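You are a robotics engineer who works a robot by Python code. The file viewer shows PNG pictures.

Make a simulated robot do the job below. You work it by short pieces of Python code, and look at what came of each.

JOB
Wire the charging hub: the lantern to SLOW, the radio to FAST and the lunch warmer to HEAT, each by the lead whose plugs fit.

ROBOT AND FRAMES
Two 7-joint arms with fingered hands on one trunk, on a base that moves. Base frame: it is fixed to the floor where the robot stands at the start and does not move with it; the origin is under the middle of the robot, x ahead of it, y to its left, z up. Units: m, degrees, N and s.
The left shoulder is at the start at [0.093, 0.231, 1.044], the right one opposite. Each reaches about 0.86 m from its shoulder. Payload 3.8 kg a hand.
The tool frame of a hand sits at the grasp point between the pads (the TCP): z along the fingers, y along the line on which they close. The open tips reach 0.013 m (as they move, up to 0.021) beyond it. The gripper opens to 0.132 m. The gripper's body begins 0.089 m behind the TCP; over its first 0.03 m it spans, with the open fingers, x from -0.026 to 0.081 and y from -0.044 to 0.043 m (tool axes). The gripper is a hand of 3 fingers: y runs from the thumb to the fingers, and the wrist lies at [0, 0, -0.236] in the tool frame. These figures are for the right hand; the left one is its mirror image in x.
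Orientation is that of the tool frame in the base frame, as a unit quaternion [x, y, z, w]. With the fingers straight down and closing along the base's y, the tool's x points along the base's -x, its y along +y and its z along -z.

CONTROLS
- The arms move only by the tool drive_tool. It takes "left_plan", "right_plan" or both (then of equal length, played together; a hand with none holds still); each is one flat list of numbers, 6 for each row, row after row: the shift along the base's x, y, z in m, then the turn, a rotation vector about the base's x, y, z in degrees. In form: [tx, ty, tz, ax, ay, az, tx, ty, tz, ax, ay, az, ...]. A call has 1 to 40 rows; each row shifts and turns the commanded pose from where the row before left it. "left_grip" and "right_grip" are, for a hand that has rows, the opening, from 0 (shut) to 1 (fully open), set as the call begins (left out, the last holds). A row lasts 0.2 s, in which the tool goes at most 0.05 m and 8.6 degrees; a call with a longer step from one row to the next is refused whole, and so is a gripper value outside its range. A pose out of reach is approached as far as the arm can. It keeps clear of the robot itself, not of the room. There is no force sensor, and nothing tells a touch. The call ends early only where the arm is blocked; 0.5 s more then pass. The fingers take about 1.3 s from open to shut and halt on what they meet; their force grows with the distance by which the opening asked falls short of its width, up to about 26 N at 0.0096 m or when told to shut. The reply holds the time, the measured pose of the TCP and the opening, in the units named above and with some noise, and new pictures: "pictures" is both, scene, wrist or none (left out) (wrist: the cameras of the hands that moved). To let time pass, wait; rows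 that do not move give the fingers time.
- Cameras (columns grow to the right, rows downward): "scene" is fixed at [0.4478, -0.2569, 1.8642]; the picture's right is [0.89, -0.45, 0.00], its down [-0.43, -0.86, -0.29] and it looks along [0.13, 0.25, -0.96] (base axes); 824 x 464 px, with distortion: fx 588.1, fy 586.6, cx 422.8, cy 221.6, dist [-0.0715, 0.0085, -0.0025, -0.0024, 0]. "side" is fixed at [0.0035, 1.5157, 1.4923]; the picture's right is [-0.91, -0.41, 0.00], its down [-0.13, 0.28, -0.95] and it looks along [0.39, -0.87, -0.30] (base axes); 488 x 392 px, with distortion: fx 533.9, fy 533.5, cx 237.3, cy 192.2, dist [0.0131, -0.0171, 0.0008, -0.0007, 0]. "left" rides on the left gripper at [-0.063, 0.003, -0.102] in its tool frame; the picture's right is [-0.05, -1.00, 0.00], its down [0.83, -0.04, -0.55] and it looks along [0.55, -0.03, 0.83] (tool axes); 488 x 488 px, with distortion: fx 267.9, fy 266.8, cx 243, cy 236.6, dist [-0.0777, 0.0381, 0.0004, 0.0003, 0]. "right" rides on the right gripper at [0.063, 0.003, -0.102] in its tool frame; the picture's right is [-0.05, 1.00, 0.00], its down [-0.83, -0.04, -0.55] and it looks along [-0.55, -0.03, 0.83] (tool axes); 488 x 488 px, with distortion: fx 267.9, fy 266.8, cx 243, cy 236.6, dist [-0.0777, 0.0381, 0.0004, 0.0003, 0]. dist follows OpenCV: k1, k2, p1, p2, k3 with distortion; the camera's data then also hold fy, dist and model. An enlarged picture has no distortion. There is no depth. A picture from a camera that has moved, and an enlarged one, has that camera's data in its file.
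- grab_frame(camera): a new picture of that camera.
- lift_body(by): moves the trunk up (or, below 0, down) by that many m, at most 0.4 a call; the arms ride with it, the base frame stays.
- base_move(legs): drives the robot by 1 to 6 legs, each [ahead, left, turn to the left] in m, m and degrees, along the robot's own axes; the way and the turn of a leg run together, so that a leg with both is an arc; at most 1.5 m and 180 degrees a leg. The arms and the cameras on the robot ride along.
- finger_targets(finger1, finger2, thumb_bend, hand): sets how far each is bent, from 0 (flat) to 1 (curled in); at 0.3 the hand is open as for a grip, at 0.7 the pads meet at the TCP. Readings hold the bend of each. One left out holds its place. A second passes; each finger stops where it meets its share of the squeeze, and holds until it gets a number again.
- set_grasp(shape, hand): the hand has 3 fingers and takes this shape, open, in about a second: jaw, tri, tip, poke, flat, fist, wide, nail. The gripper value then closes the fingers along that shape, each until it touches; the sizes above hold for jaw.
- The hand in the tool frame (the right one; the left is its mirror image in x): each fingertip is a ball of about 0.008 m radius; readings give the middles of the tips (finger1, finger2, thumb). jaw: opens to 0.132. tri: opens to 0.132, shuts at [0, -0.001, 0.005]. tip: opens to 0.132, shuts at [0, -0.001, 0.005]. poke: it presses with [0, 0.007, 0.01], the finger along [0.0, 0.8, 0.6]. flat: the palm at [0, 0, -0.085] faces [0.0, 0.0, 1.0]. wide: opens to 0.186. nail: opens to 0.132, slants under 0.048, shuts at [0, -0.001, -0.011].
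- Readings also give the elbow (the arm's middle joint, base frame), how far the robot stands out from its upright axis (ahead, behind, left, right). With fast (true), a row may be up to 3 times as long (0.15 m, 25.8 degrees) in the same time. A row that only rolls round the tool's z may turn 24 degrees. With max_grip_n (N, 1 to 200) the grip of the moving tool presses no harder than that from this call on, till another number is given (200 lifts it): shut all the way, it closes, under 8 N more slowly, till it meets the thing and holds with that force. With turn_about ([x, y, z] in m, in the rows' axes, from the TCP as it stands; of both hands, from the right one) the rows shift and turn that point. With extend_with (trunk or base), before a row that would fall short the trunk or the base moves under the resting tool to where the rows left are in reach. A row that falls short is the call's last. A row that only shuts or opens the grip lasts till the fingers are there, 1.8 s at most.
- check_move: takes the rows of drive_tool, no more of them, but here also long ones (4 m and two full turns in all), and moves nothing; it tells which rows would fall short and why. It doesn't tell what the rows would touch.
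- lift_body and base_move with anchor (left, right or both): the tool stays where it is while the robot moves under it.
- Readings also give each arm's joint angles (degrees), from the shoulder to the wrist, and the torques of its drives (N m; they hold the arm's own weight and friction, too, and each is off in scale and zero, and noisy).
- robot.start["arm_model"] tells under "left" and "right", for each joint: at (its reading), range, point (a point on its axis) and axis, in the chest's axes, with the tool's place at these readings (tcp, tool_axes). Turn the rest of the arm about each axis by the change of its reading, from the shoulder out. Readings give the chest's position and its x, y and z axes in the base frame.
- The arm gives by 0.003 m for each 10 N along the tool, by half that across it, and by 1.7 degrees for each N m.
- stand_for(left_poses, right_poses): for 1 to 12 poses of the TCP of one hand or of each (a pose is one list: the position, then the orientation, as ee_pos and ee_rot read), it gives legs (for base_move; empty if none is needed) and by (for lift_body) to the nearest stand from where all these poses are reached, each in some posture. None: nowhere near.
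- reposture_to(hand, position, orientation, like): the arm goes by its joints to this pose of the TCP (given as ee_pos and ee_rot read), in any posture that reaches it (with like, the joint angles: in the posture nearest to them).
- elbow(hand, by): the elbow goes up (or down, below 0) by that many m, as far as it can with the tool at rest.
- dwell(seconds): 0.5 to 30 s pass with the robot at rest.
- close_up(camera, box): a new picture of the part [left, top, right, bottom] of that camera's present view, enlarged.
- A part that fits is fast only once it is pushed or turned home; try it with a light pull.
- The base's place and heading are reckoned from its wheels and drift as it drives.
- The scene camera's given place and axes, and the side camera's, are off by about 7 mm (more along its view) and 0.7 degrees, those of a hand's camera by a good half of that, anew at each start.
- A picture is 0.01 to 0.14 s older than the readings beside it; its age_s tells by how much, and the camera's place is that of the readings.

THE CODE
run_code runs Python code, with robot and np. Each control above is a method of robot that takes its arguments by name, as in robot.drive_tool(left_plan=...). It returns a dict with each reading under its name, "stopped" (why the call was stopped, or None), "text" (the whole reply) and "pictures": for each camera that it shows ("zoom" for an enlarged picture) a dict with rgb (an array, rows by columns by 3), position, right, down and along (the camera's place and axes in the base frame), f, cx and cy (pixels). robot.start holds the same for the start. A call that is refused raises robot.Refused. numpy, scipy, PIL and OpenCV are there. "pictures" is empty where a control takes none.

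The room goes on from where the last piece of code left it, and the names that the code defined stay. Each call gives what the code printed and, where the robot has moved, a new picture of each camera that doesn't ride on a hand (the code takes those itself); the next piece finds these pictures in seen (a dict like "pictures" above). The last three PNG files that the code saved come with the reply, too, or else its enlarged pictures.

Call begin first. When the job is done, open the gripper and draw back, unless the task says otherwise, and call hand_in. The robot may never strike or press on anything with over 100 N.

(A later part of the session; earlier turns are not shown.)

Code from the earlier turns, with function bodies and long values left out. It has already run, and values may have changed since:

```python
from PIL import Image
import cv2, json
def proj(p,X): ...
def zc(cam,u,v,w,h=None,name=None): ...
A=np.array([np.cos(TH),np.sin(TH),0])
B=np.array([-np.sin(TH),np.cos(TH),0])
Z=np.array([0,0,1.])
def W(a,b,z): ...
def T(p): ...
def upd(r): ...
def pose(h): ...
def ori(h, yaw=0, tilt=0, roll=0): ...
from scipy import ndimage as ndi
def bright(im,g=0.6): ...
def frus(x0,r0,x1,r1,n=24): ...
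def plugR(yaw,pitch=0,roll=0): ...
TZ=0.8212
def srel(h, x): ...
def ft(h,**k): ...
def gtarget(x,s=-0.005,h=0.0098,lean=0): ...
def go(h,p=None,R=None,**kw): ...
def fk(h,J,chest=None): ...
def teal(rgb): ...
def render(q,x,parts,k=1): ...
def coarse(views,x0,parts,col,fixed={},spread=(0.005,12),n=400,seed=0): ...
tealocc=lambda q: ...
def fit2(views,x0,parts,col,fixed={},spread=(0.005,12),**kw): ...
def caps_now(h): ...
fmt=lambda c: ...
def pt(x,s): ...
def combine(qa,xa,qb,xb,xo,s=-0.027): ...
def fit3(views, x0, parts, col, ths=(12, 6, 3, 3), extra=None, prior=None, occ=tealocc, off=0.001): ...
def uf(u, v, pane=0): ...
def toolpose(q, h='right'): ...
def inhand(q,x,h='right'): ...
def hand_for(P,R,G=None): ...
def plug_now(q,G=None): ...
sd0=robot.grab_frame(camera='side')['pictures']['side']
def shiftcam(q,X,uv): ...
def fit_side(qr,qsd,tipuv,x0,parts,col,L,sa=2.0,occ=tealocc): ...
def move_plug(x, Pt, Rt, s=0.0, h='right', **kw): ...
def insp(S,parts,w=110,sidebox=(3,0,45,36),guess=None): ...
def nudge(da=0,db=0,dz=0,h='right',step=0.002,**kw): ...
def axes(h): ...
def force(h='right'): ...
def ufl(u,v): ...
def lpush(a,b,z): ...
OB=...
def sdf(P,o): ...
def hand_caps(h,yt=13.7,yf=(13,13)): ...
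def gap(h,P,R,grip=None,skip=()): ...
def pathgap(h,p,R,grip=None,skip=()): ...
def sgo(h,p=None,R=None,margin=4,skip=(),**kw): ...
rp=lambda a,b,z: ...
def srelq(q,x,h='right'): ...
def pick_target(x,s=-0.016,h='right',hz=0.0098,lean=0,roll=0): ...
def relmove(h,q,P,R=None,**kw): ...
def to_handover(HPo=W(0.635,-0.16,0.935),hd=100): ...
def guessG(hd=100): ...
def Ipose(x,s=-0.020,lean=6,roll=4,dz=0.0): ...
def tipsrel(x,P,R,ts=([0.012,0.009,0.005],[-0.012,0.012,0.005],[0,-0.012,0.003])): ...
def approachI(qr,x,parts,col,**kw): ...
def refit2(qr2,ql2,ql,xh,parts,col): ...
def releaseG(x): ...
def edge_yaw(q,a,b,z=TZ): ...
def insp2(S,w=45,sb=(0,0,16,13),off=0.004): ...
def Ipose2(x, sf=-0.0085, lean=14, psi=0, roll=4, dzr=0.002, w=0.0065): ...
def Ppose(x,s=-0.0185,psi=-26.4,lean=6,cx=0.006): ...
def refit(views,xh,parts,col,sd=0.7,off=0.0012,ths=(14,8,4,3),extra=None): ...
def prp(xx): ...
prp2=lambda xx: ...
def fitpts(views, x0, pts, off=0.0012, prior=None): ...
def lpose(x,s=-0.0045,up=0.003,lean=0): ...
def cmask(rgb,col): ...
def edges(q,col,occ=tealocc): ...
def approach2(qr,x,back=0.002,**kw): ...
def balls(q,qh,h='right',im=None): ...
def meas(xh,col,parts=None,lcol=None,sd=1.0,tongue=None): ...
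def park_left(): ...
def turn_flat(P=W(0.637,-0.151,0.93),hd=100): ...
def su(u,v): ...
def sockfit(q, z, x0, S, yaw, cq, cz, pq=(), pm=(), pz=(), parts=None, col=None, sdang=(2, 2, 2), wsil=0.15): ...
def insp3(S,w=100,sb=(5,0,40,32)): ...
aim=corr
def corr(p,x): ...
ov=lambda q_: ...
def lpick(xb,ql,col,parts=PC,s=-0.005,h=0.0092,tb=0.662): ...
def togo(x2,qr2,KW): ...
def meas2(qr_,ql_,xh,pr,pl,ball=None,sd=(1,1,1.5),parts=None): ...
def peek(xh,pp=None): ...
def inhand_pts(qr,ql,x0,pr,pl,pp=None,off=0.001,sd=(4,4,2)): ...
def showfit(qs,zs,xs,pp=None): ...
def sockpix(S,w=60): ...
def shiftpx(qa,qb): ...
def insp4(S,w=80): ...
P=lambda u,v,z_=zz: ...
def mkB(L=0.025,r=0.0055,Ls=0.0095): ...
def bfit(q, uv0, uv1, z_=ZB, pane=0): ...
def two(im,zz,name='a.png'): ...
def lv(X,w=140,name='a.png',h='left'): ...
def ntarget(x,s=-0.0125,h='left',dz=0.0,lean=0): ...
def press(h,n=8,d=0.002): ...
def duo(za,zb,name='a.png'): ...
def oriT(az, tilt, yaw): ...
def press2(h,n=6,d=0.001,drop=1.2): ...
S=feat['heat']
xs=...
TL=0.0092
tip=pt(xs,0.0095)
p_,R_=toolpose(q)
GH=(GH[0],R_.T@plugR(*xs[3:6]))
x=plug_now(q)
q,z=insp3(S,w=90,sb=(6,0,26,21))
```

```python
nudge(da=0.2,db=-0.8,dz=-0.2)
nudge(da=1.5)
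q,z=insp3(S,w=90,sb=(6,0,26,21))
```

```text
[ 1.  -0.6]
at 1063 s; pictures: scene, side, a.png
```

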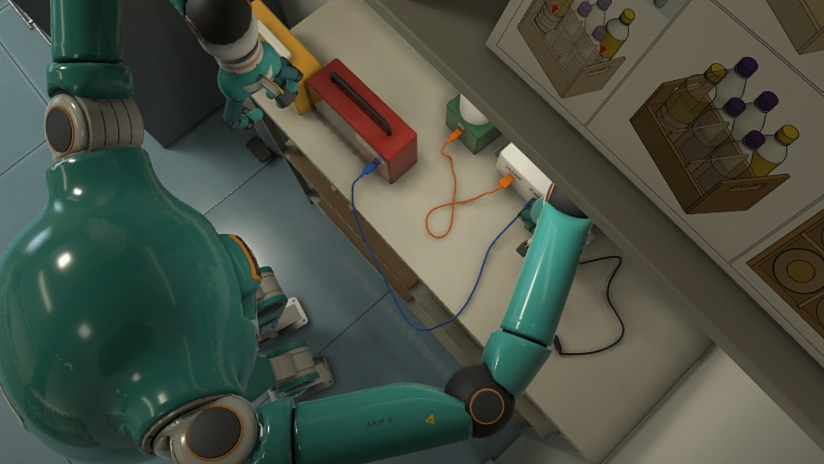

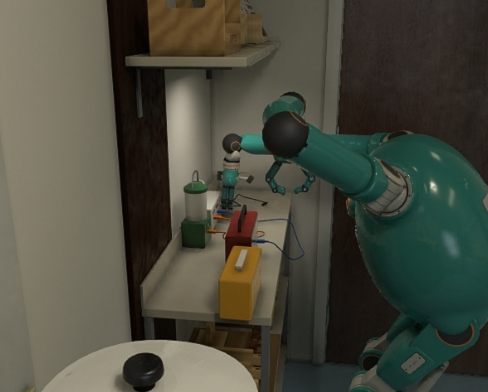

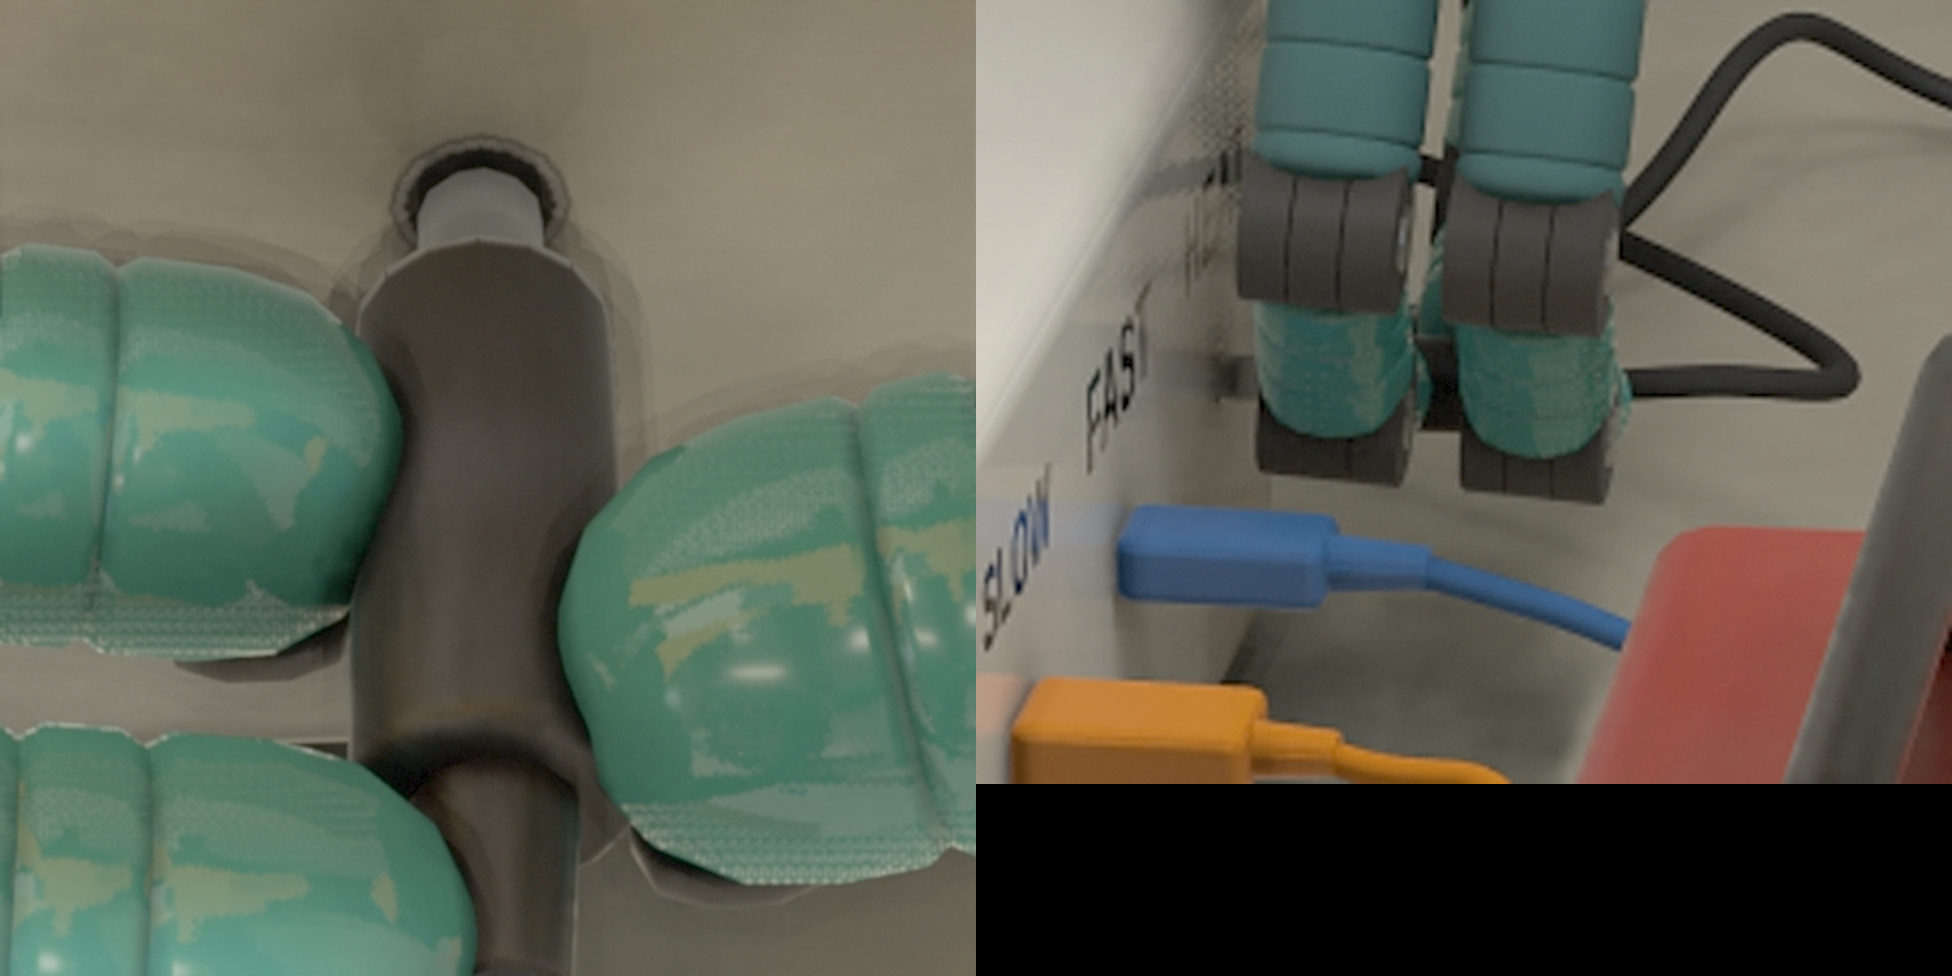

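```python
nudge(da=2,dz=-0.1); print(force())
nudge(da=2,dz=-0.1)
q,z=insp3(S,w=90,sb=(6,0,26,21))
```

```text
[ 2.4 -0.8]
[ 4.9 -0.7]
at 1065 s; pictures: scene, side, a.png
```

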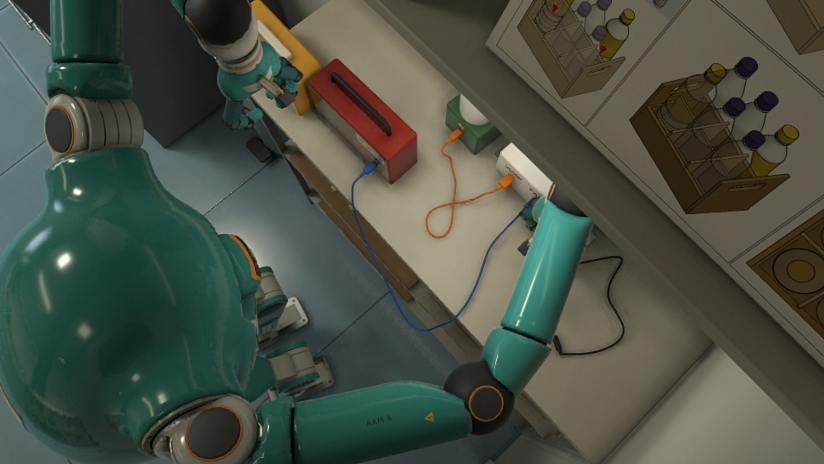

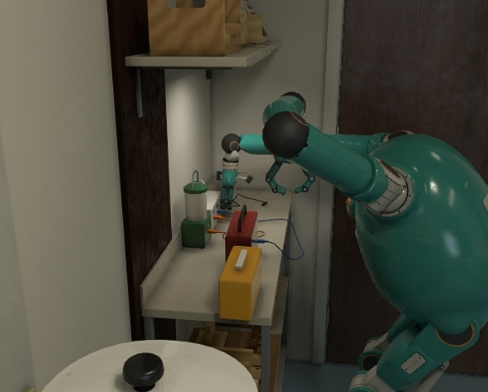

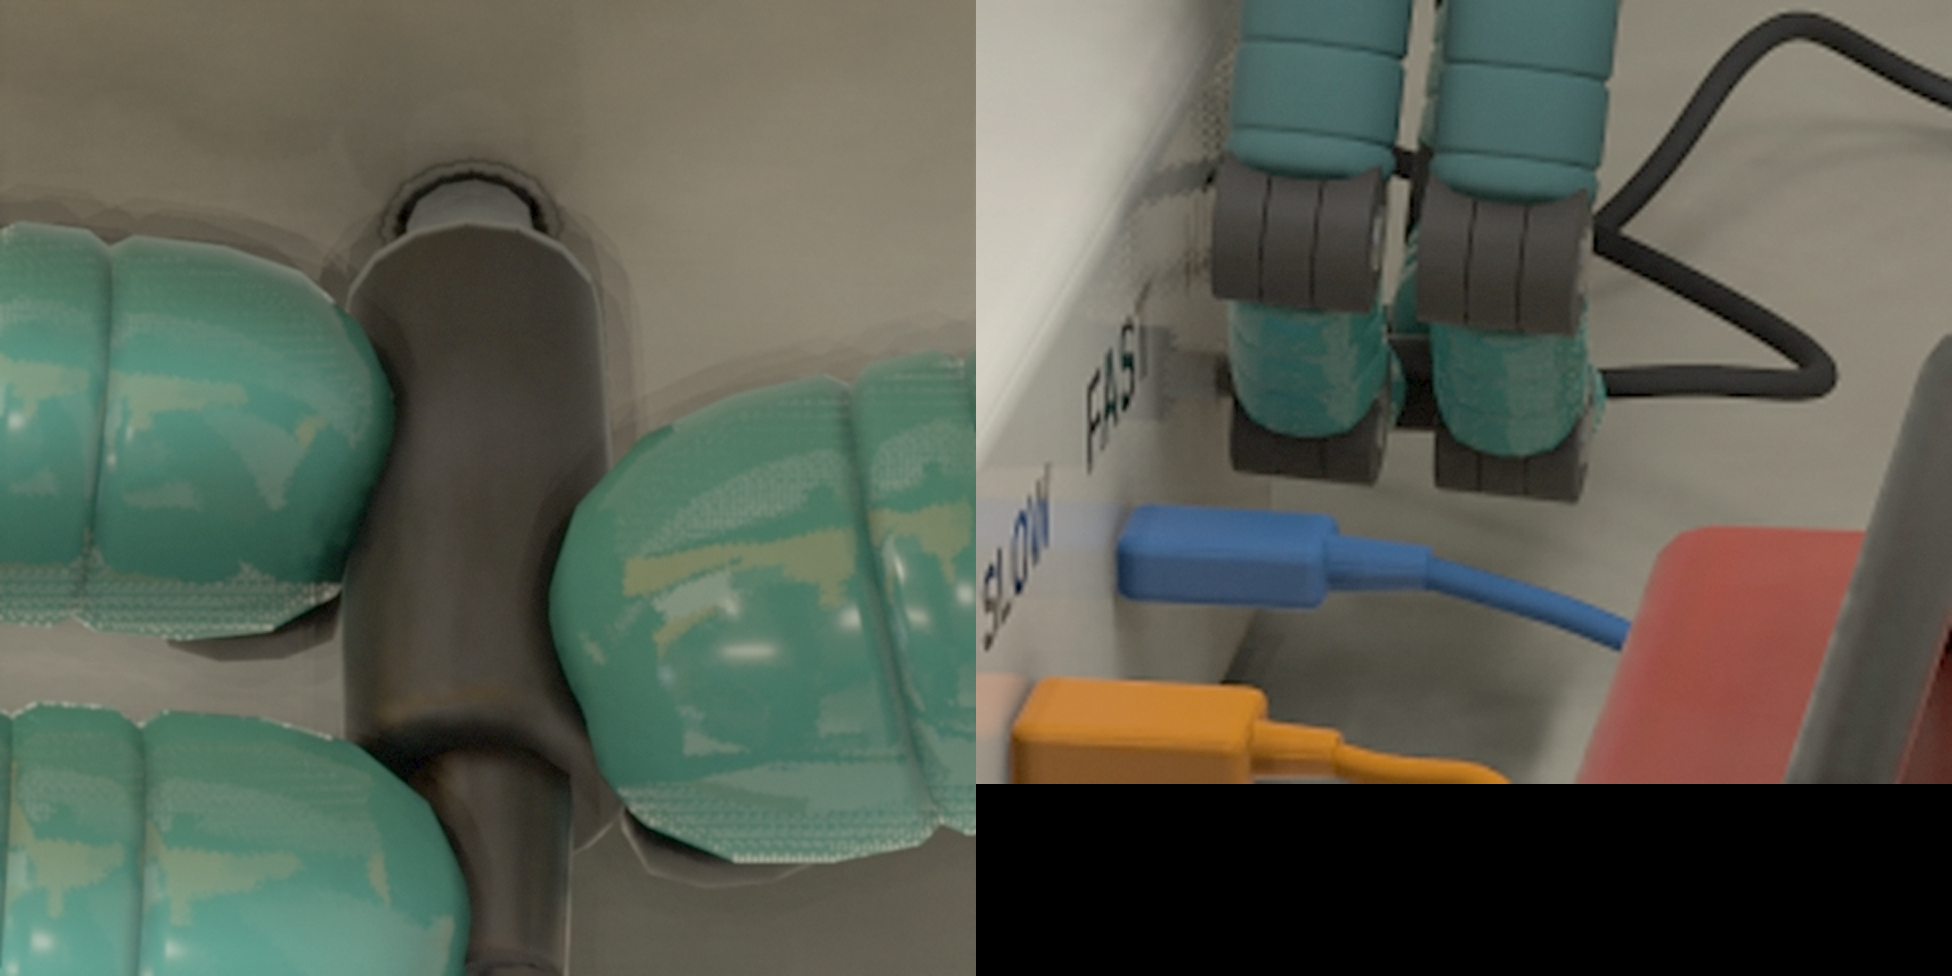

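```python
nudge(da=2,dz=-0.1); print(force())
nudge(da=2,dz=-0.1)
q,z=insp3(S,w=90,sb=(6,0,26,21))
```

```text
[ 7.2 -1.3]
[ 7.1 -1.4]
at 1067 s; pictures: scene, side, a.png
```

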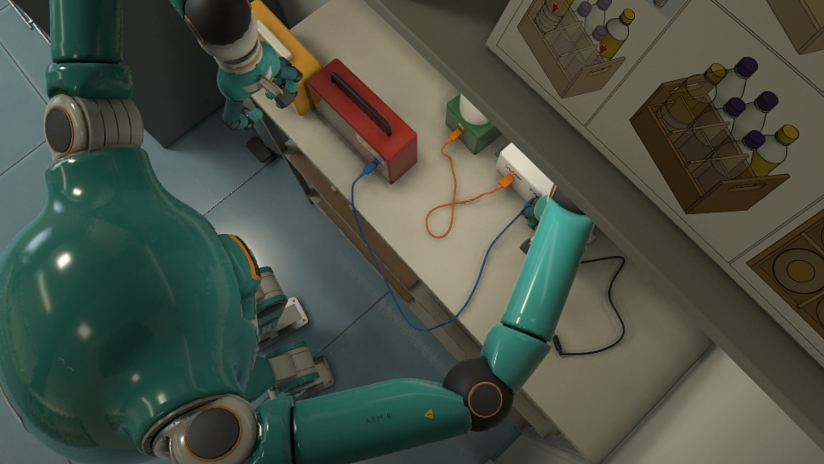

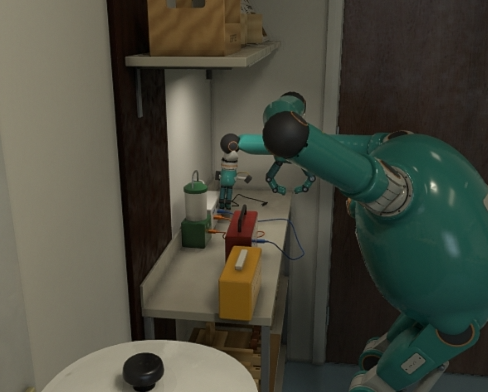

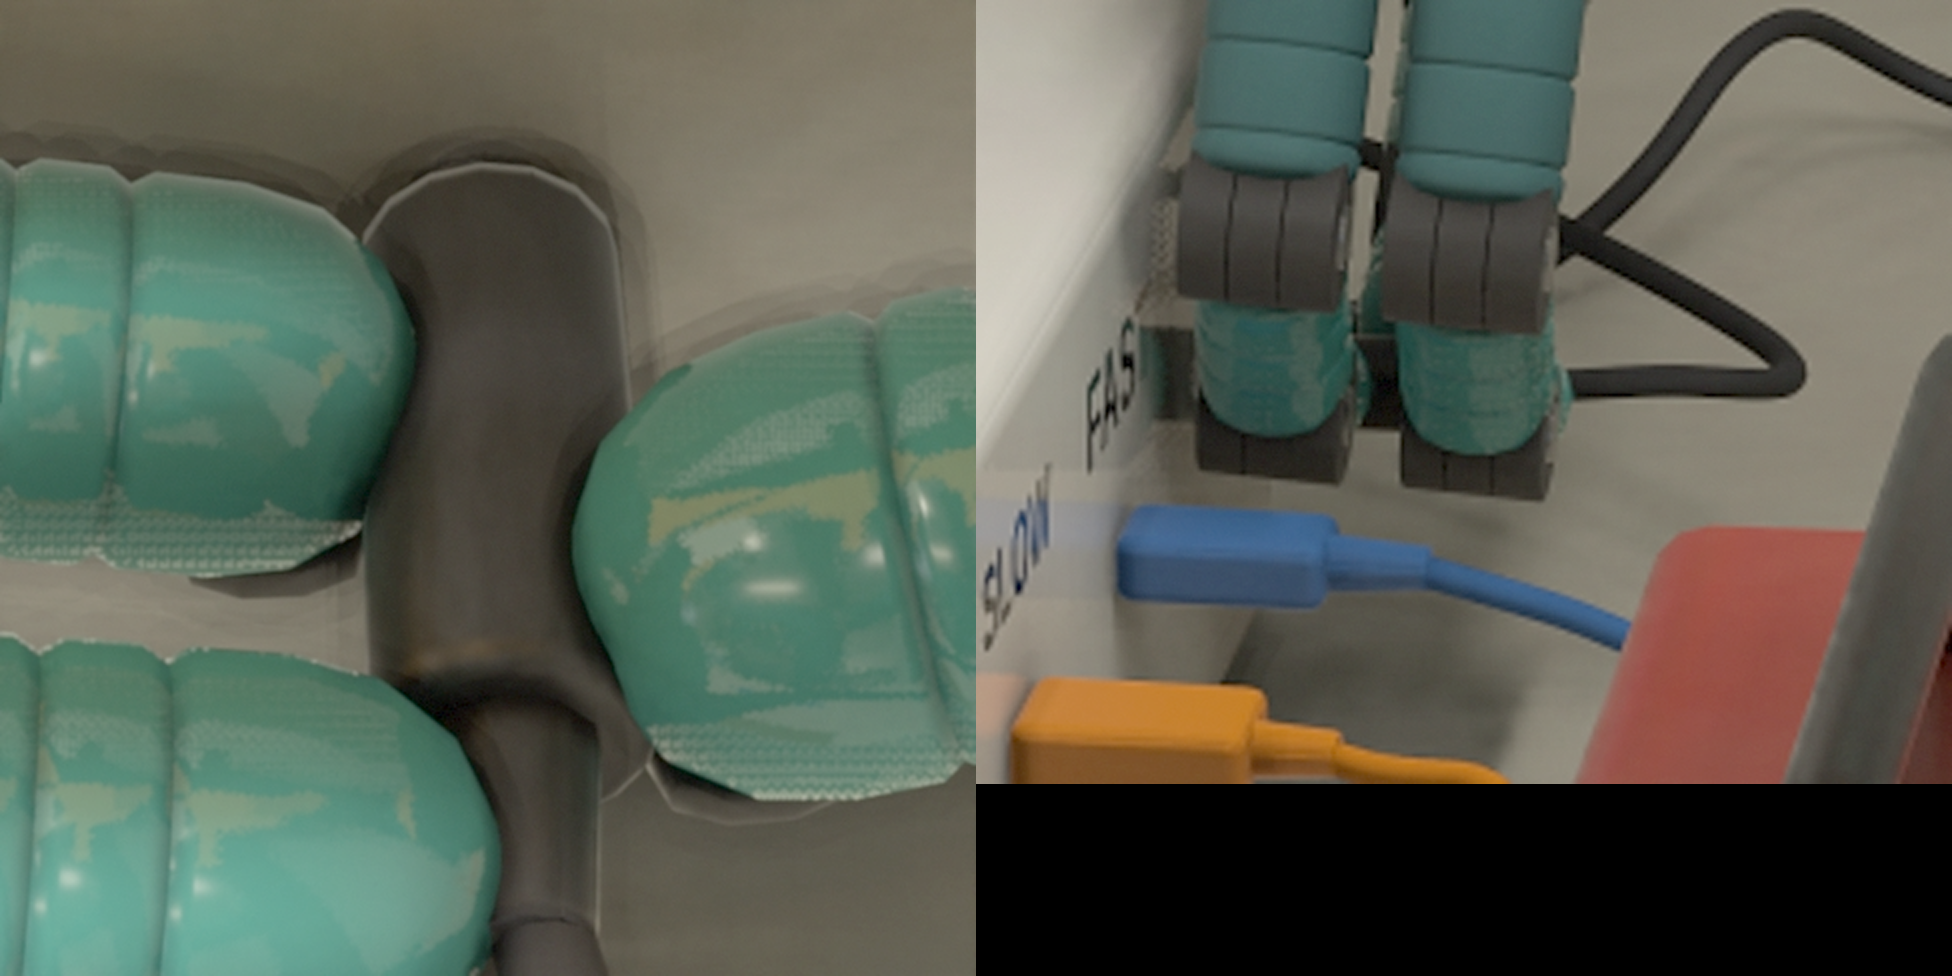

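```python
def sidex(S):
    u,v=proj(sd0,S); return zc('side',u+6,v,26,21)['rgb']
def sshift(a,b,box):
    l,t,r_,bt=box; a=cv2.cvtColor(a,cv2.COLOR_RGB2GRAY).astype(np.float32); b=cv2.cvtColor(b,cv2.COLOR_RGB2GRAY).astype(np.float32)
    r=cv2.matchTemplate(b[t-20:bt+20,l-30:r_+30],a[t:bt,l:r_],cv2.TM_CCOEFF_NORMED); j,i=np.unravel_index(r.argmax(),r.shape); return int(i-30),int(j-20)
a0=sidex(S)
for i in range(4):
    nudge(da=1.5,dz=-0.05); upd(robot.dwell(seconds=0.5)); f=force(); print(f,sshift(a0,sidex(S),(120,100,290,245)))
    if f[0]>10.5: break
q,z=insp3(S,w=90,sb=(6,0,26,21))
```

```text
[ 7.8 -1.9] (-5, -1)
[ 7.7 -1.7] (-10, -2)
[ 9.2 -0.8] (-16, -2)
[10.5 -1.1] (-17, -2)
[10.3 -1.2]
at 1071 s; pictures: scene, side, a.png
```

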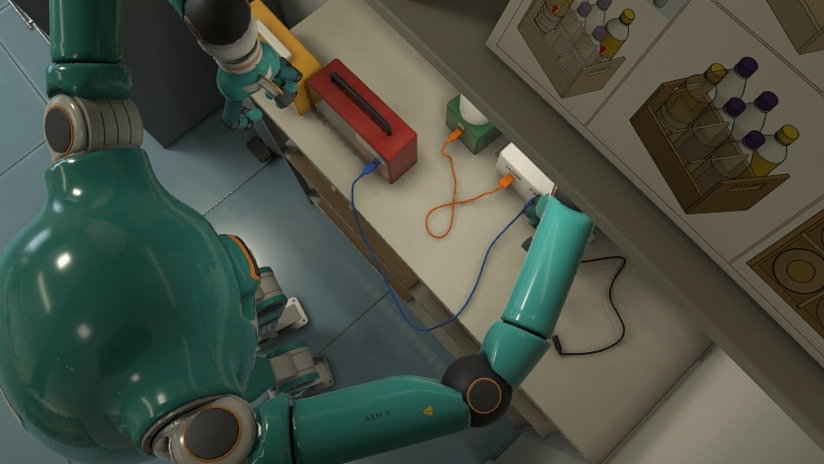

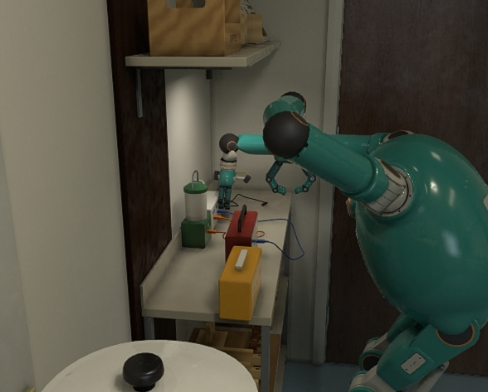

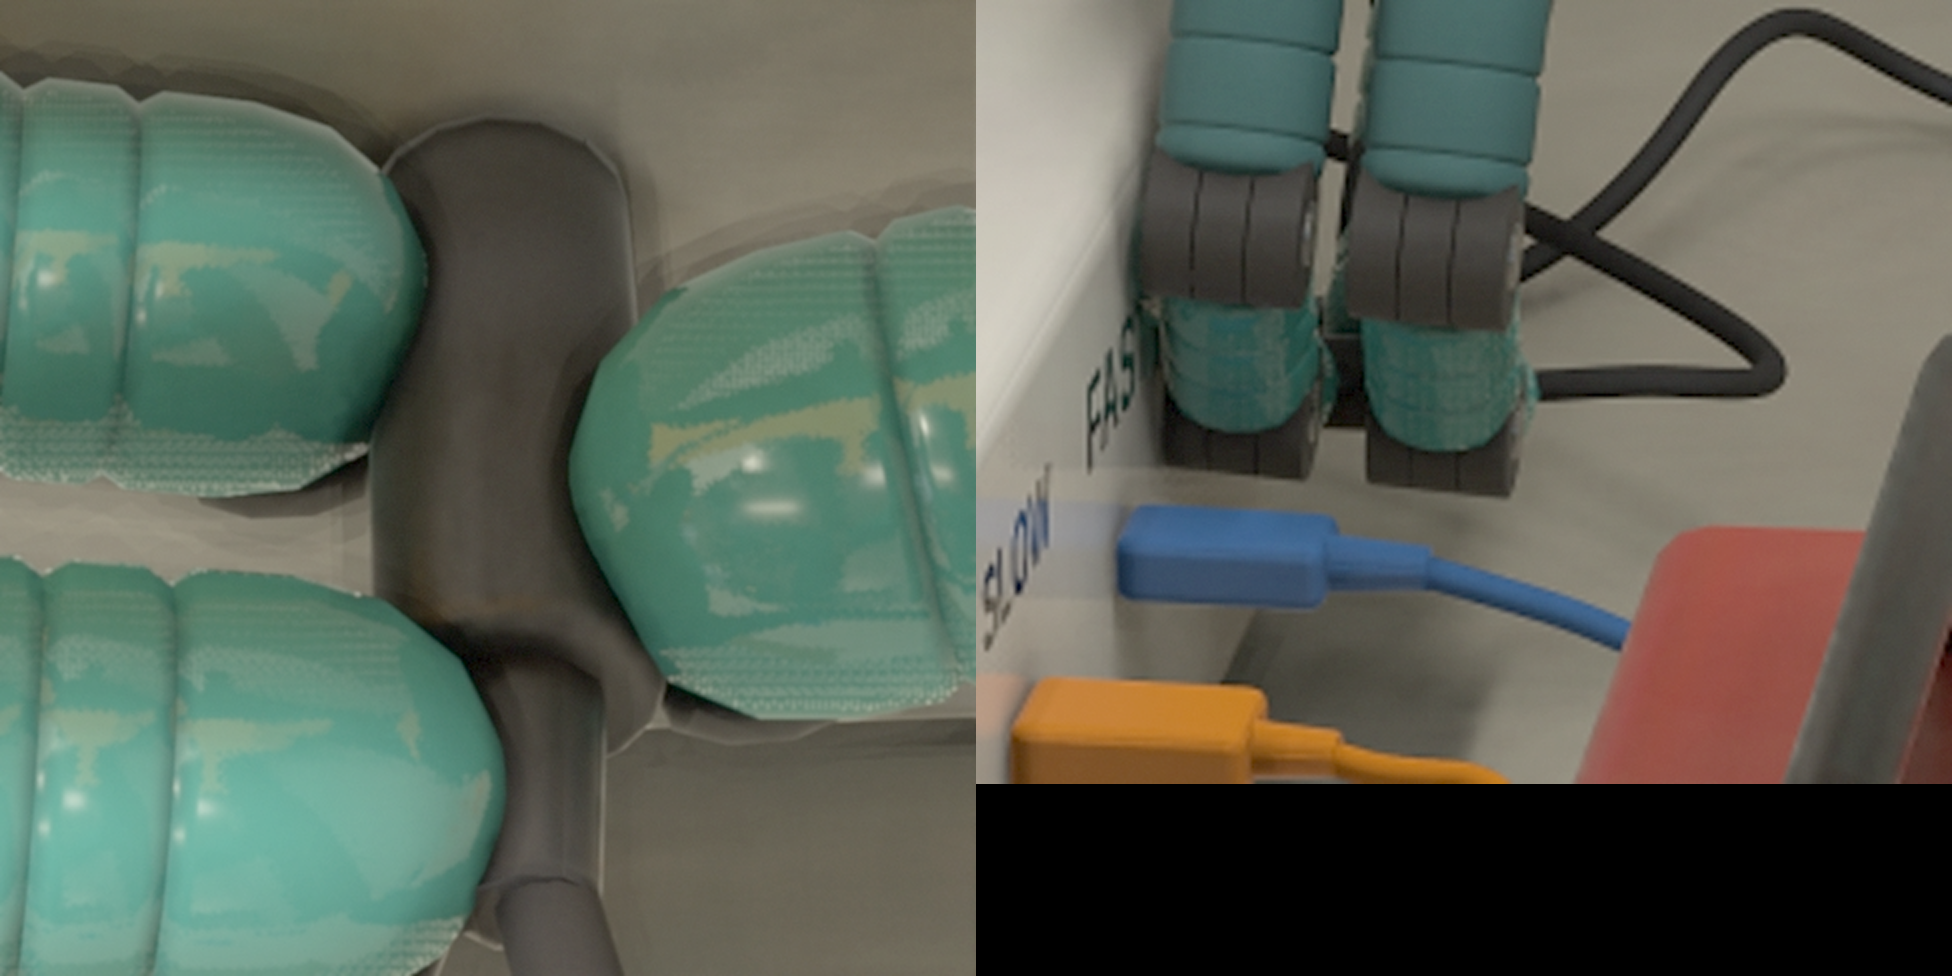

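```python
for d in [-3,-2,-2,-1.5,-1.5,-1,-1,-1]:
    nudge(da=d); f=force(); print(d,f,T(pose('right')[0]))
    if f[0]<-2.8: break
q,z=insp3(S,w=90,sb=(6,0,26,21)); Image.open('a.png').save('b.png')
nudge(da=1.5); print(force())
go('right',grip=0.16,quiet=True)
nudge(da=-6,step=0.003); nudge(dz=30,da=-4,step=0.006)
q,z=insp3(S,w=110,sb=(6,0,26,21))
```

```text
-3 [4.  0.1] [ 0.7234 -0.3101  0.8535]
-2 [-2.4 -0.7] [ 0.7225 -0.3099  0.8537]
-2 [-5.9 -0.2] [ 0.7216 -0.3089  0.8541]
[-5.9  0.3]
[-3.7 -0.5]
[ 0.  -0.8]
at 1078 s; pictures: scene, side, b.png, a.png
```

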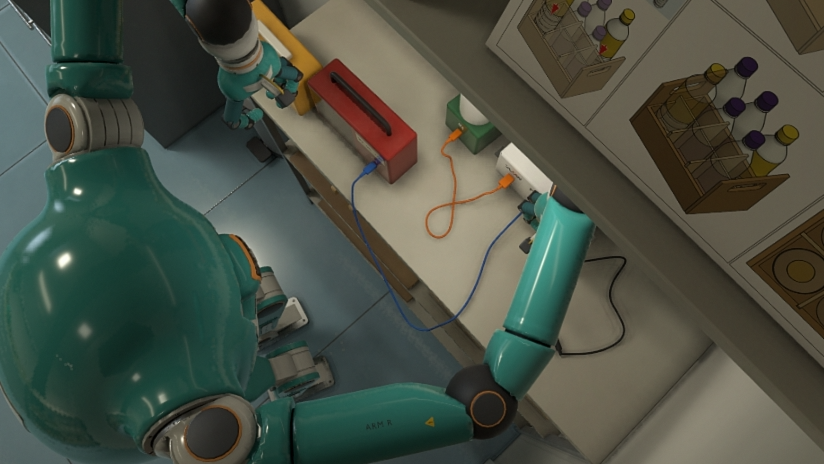

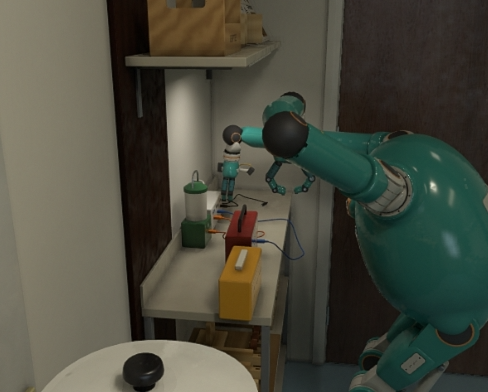

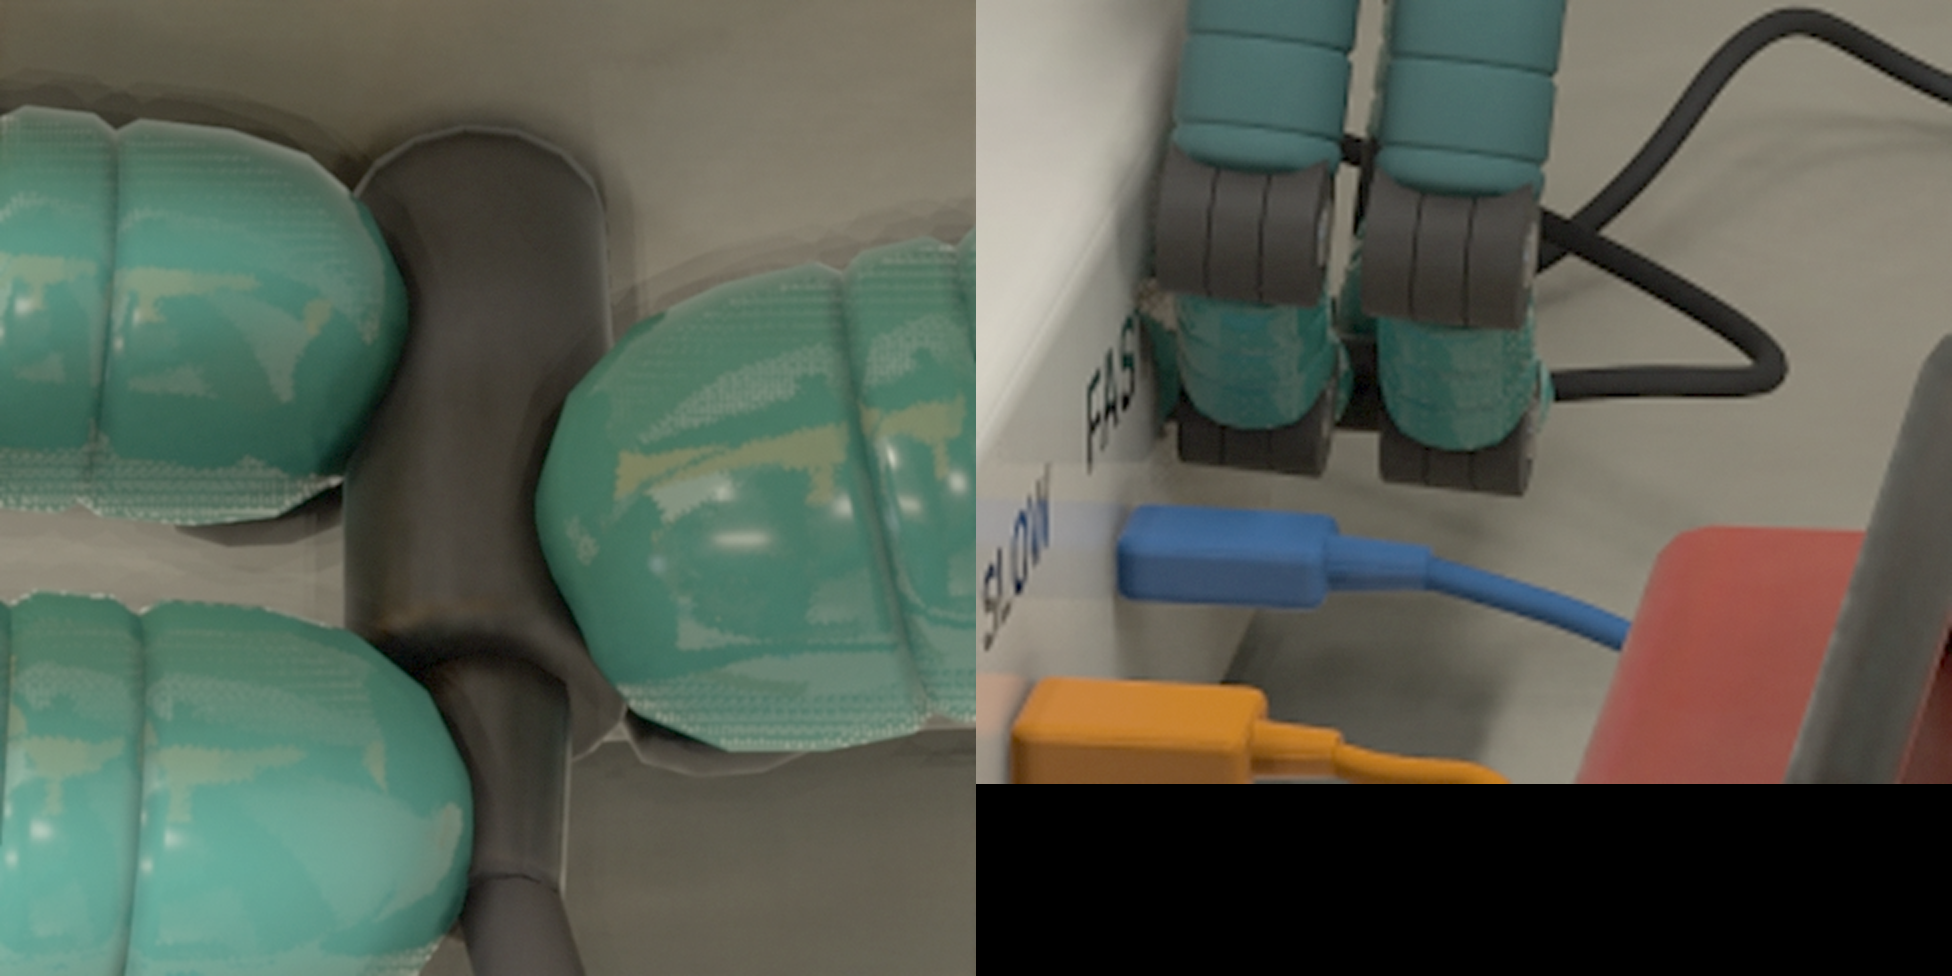

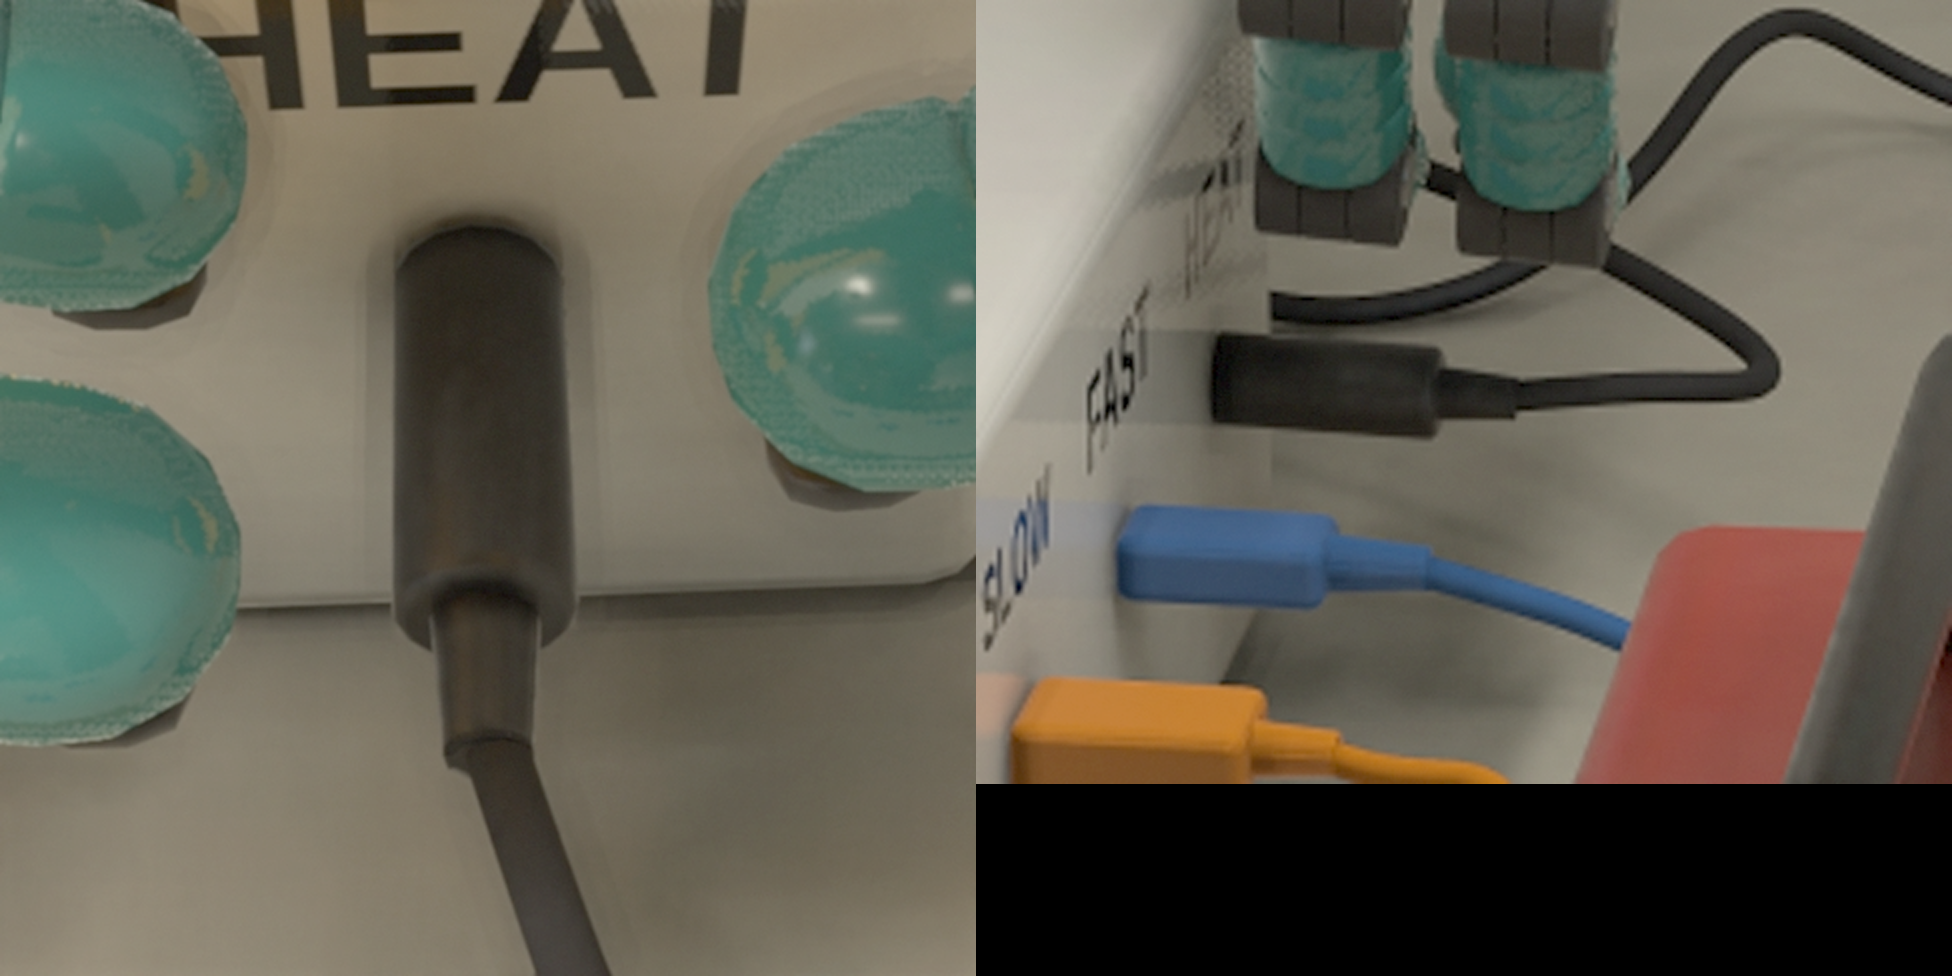

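```python
OB['plugH']=((0.724,-0.3104),0,(0.018,0.006),(0.856,0.868))
sgo('right',W(0.66,-0.31,0.96),step=0.015,quiet=True)
sgo('right',W(0.41,-0.38,0.94),ori('right',30,0),step=0.03,quiet=True)
upd(robot.dwell(seconds=0.5))
def topmap(a0=0.42,a1=0.83,b0=-0.62,b1=0.06,z_=None,k=2400,name='a.png',rect=()):
    z_=z_ or TZ+0.002
    cs=np.array([proj(sc0,W(a,b,z_)) for a in (a0,a1) for b in (b0,b1)]) if 'sc0' in globals() else None
    bb,aa=np.meshgrid(np.arange(b1,b0,-1/k),np.arange(a1,a0,-1/k))
    X=aa[...,None]*A+bb[...,None]*B+z_*Z
    out=np.zeros(aa.shape+(3,),'uint8')
    for cx_,cy_ in [(440,170),(440,290),(580,210),(580,330)]:
        zq=zc('scene',cx_,cy_,270,152); uv=proj(zq,X.reshape(-1,3)); uv=uv if uv.shape[0]==2 else uv.T
        mx=uv[0].reshape(aa.shape).astype('float32'); my=uv[1].reshape(aa.shape).astype('float32'); H,Wd=zq['rgb'].shape[:2]
        m=(mx>1)&(my>1)&(mx<Wd-2)&(my<H-2); out[m]=cv2.remap(np.asarray(zq['rgb']),mx,my,cv2.INTER_LINEAR)[m]
    px=lambda a,b:(int((b1-b)*k),int((a1-a)*k))
    for a in np.arange(np.ceil(a0*20)/20,a1,0.05): cv2.line(out,px(a,b1),px(a,b1-0.008),(255,255,0),1); cv2.putText(out,'%.2f'%a,px(a,b1-0.009),0,0.5,(255,255,0),1)
    for b in np.arange(np.ceil(b0*20)/20,b1,0.05): cv2.line(out,px(a0,b),px(a0+0.008,b),(255,255,0),1); cv2.putText(out,'%.2f'%b,px(a0+0.009,b+0.008),0,0.5,(255,255,0),1)
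    for (ca,cb,yw),col in rect:
        c_,s_=np.cos(np.radians(yw)),np.sin(np.radians(yw))
        cv2.polylines(out,[np.array([px(ca+c_*da-s_*db,cb+s_*da+c_*db) for da,db in [(.038,.099),(.038,-.099),(-.038,-.099),(-.038,.099)]],np.int32)],True,col,1)
    Image.fromarray(out).save(name)
topmap(rect=[((0.6875,-0.2385,10),(255,0,255)),((0.647,-0.24,0),(0,255,255))])
```

```text
at 1082 s; pictures: scene, side, a.png
```

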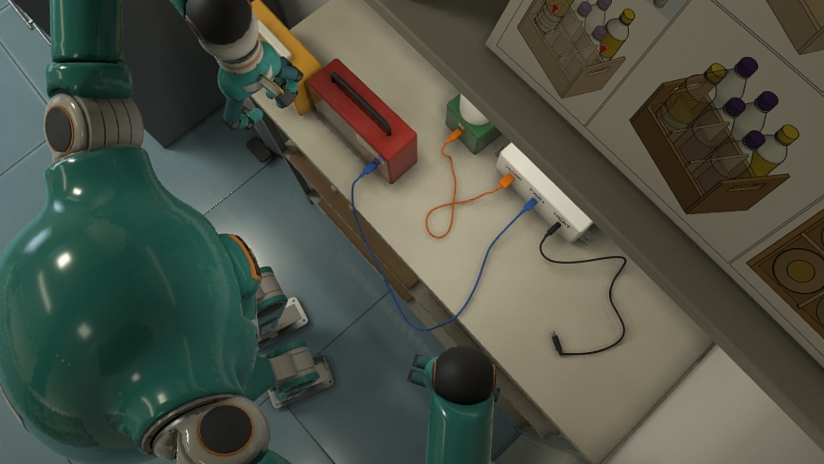

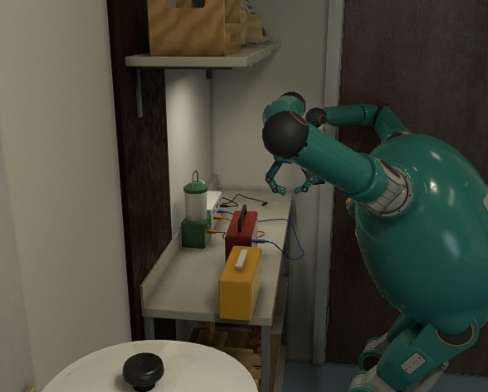

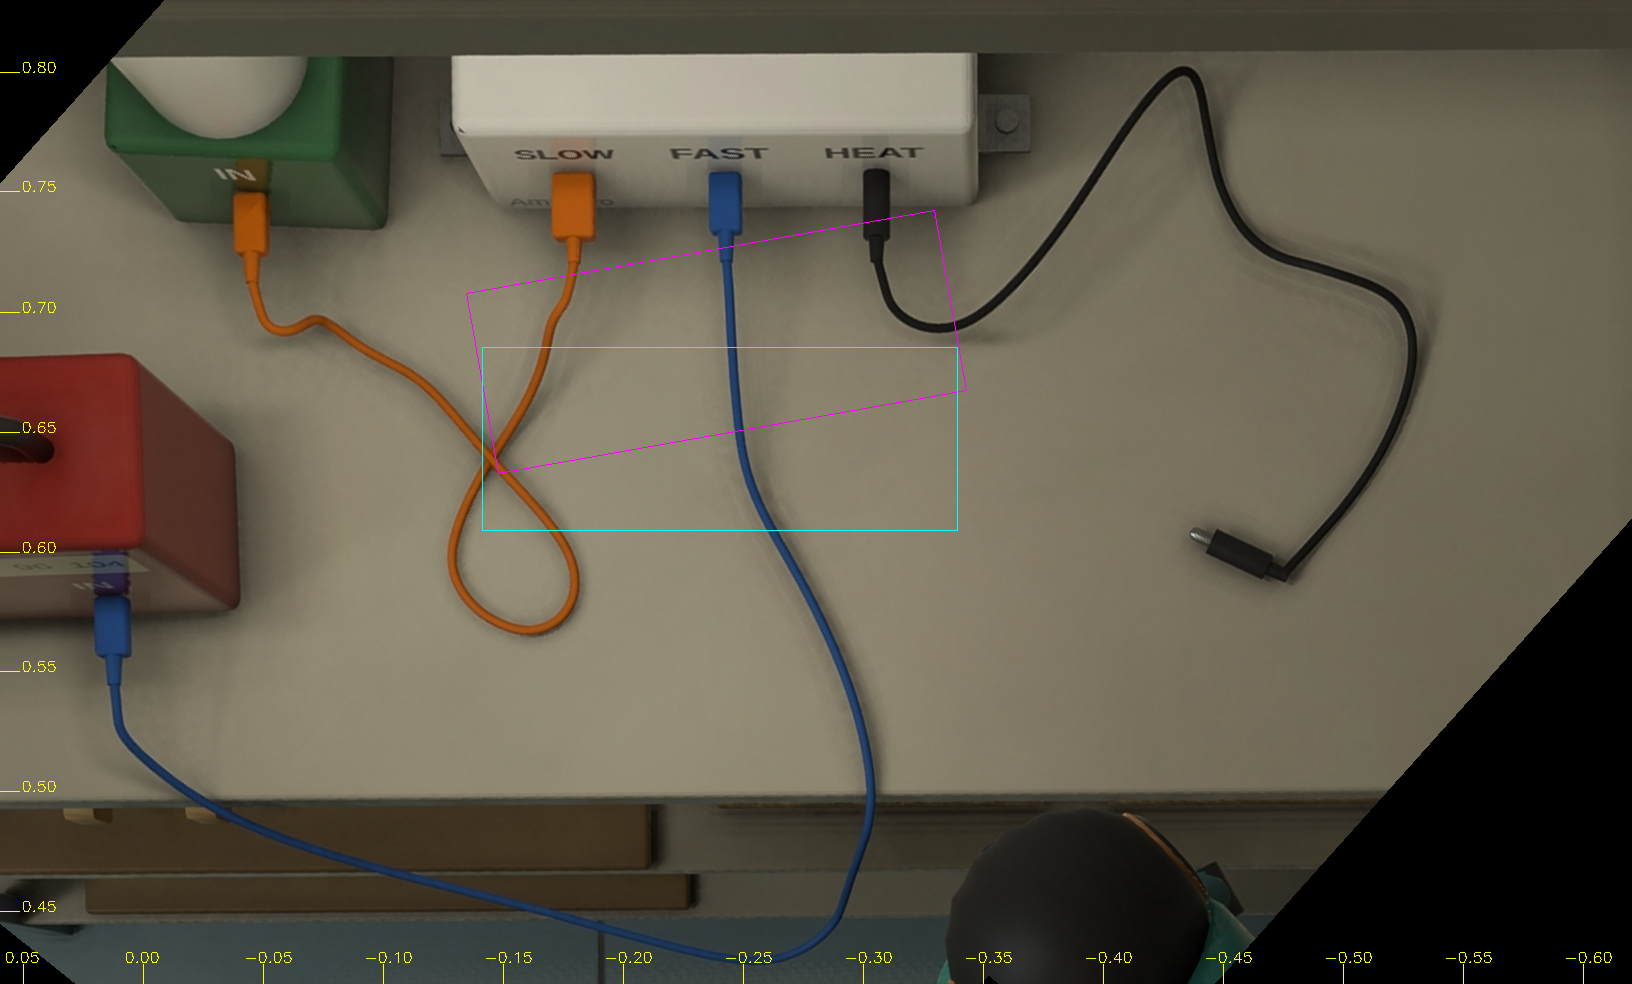

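```python
zs_=zc('side',268,235,100,80); zc_=zc('scene',440,250,330,186)
def skel(q):
    m=cmask(q['rgb'],'blue') if False else None
    im=cv2.GaussianBlur(np.asarray(q['rgb']).astype('float32'),(0,0),0.8); R_,G_,B_=im[...,0],im[...,1],im[...,2]; s_=R_+G_+B_+10
    return ((B_-R_)/s_>0.17)&((B_-G_)/s_>0.08)
m1=skel(zs_); m2=skel(zc_); d1=ndi.distance_transform_edt(~m1)
Image.fromarray(np.hstack([np.vstack([bright(zs_['rgb']),np.zeros((zc_['rgb'].shape[0]-zs_['rgb'].shape[0],488,3),'uint8')]),bright(zc_['rgb'])])).save('a.png')
print(zs_['rgb'].shape,zc_['rgb'].shape)
```

```text
(392, 488, 3) (460, 824, 3)
at 1082 s; pictures: a.png
```

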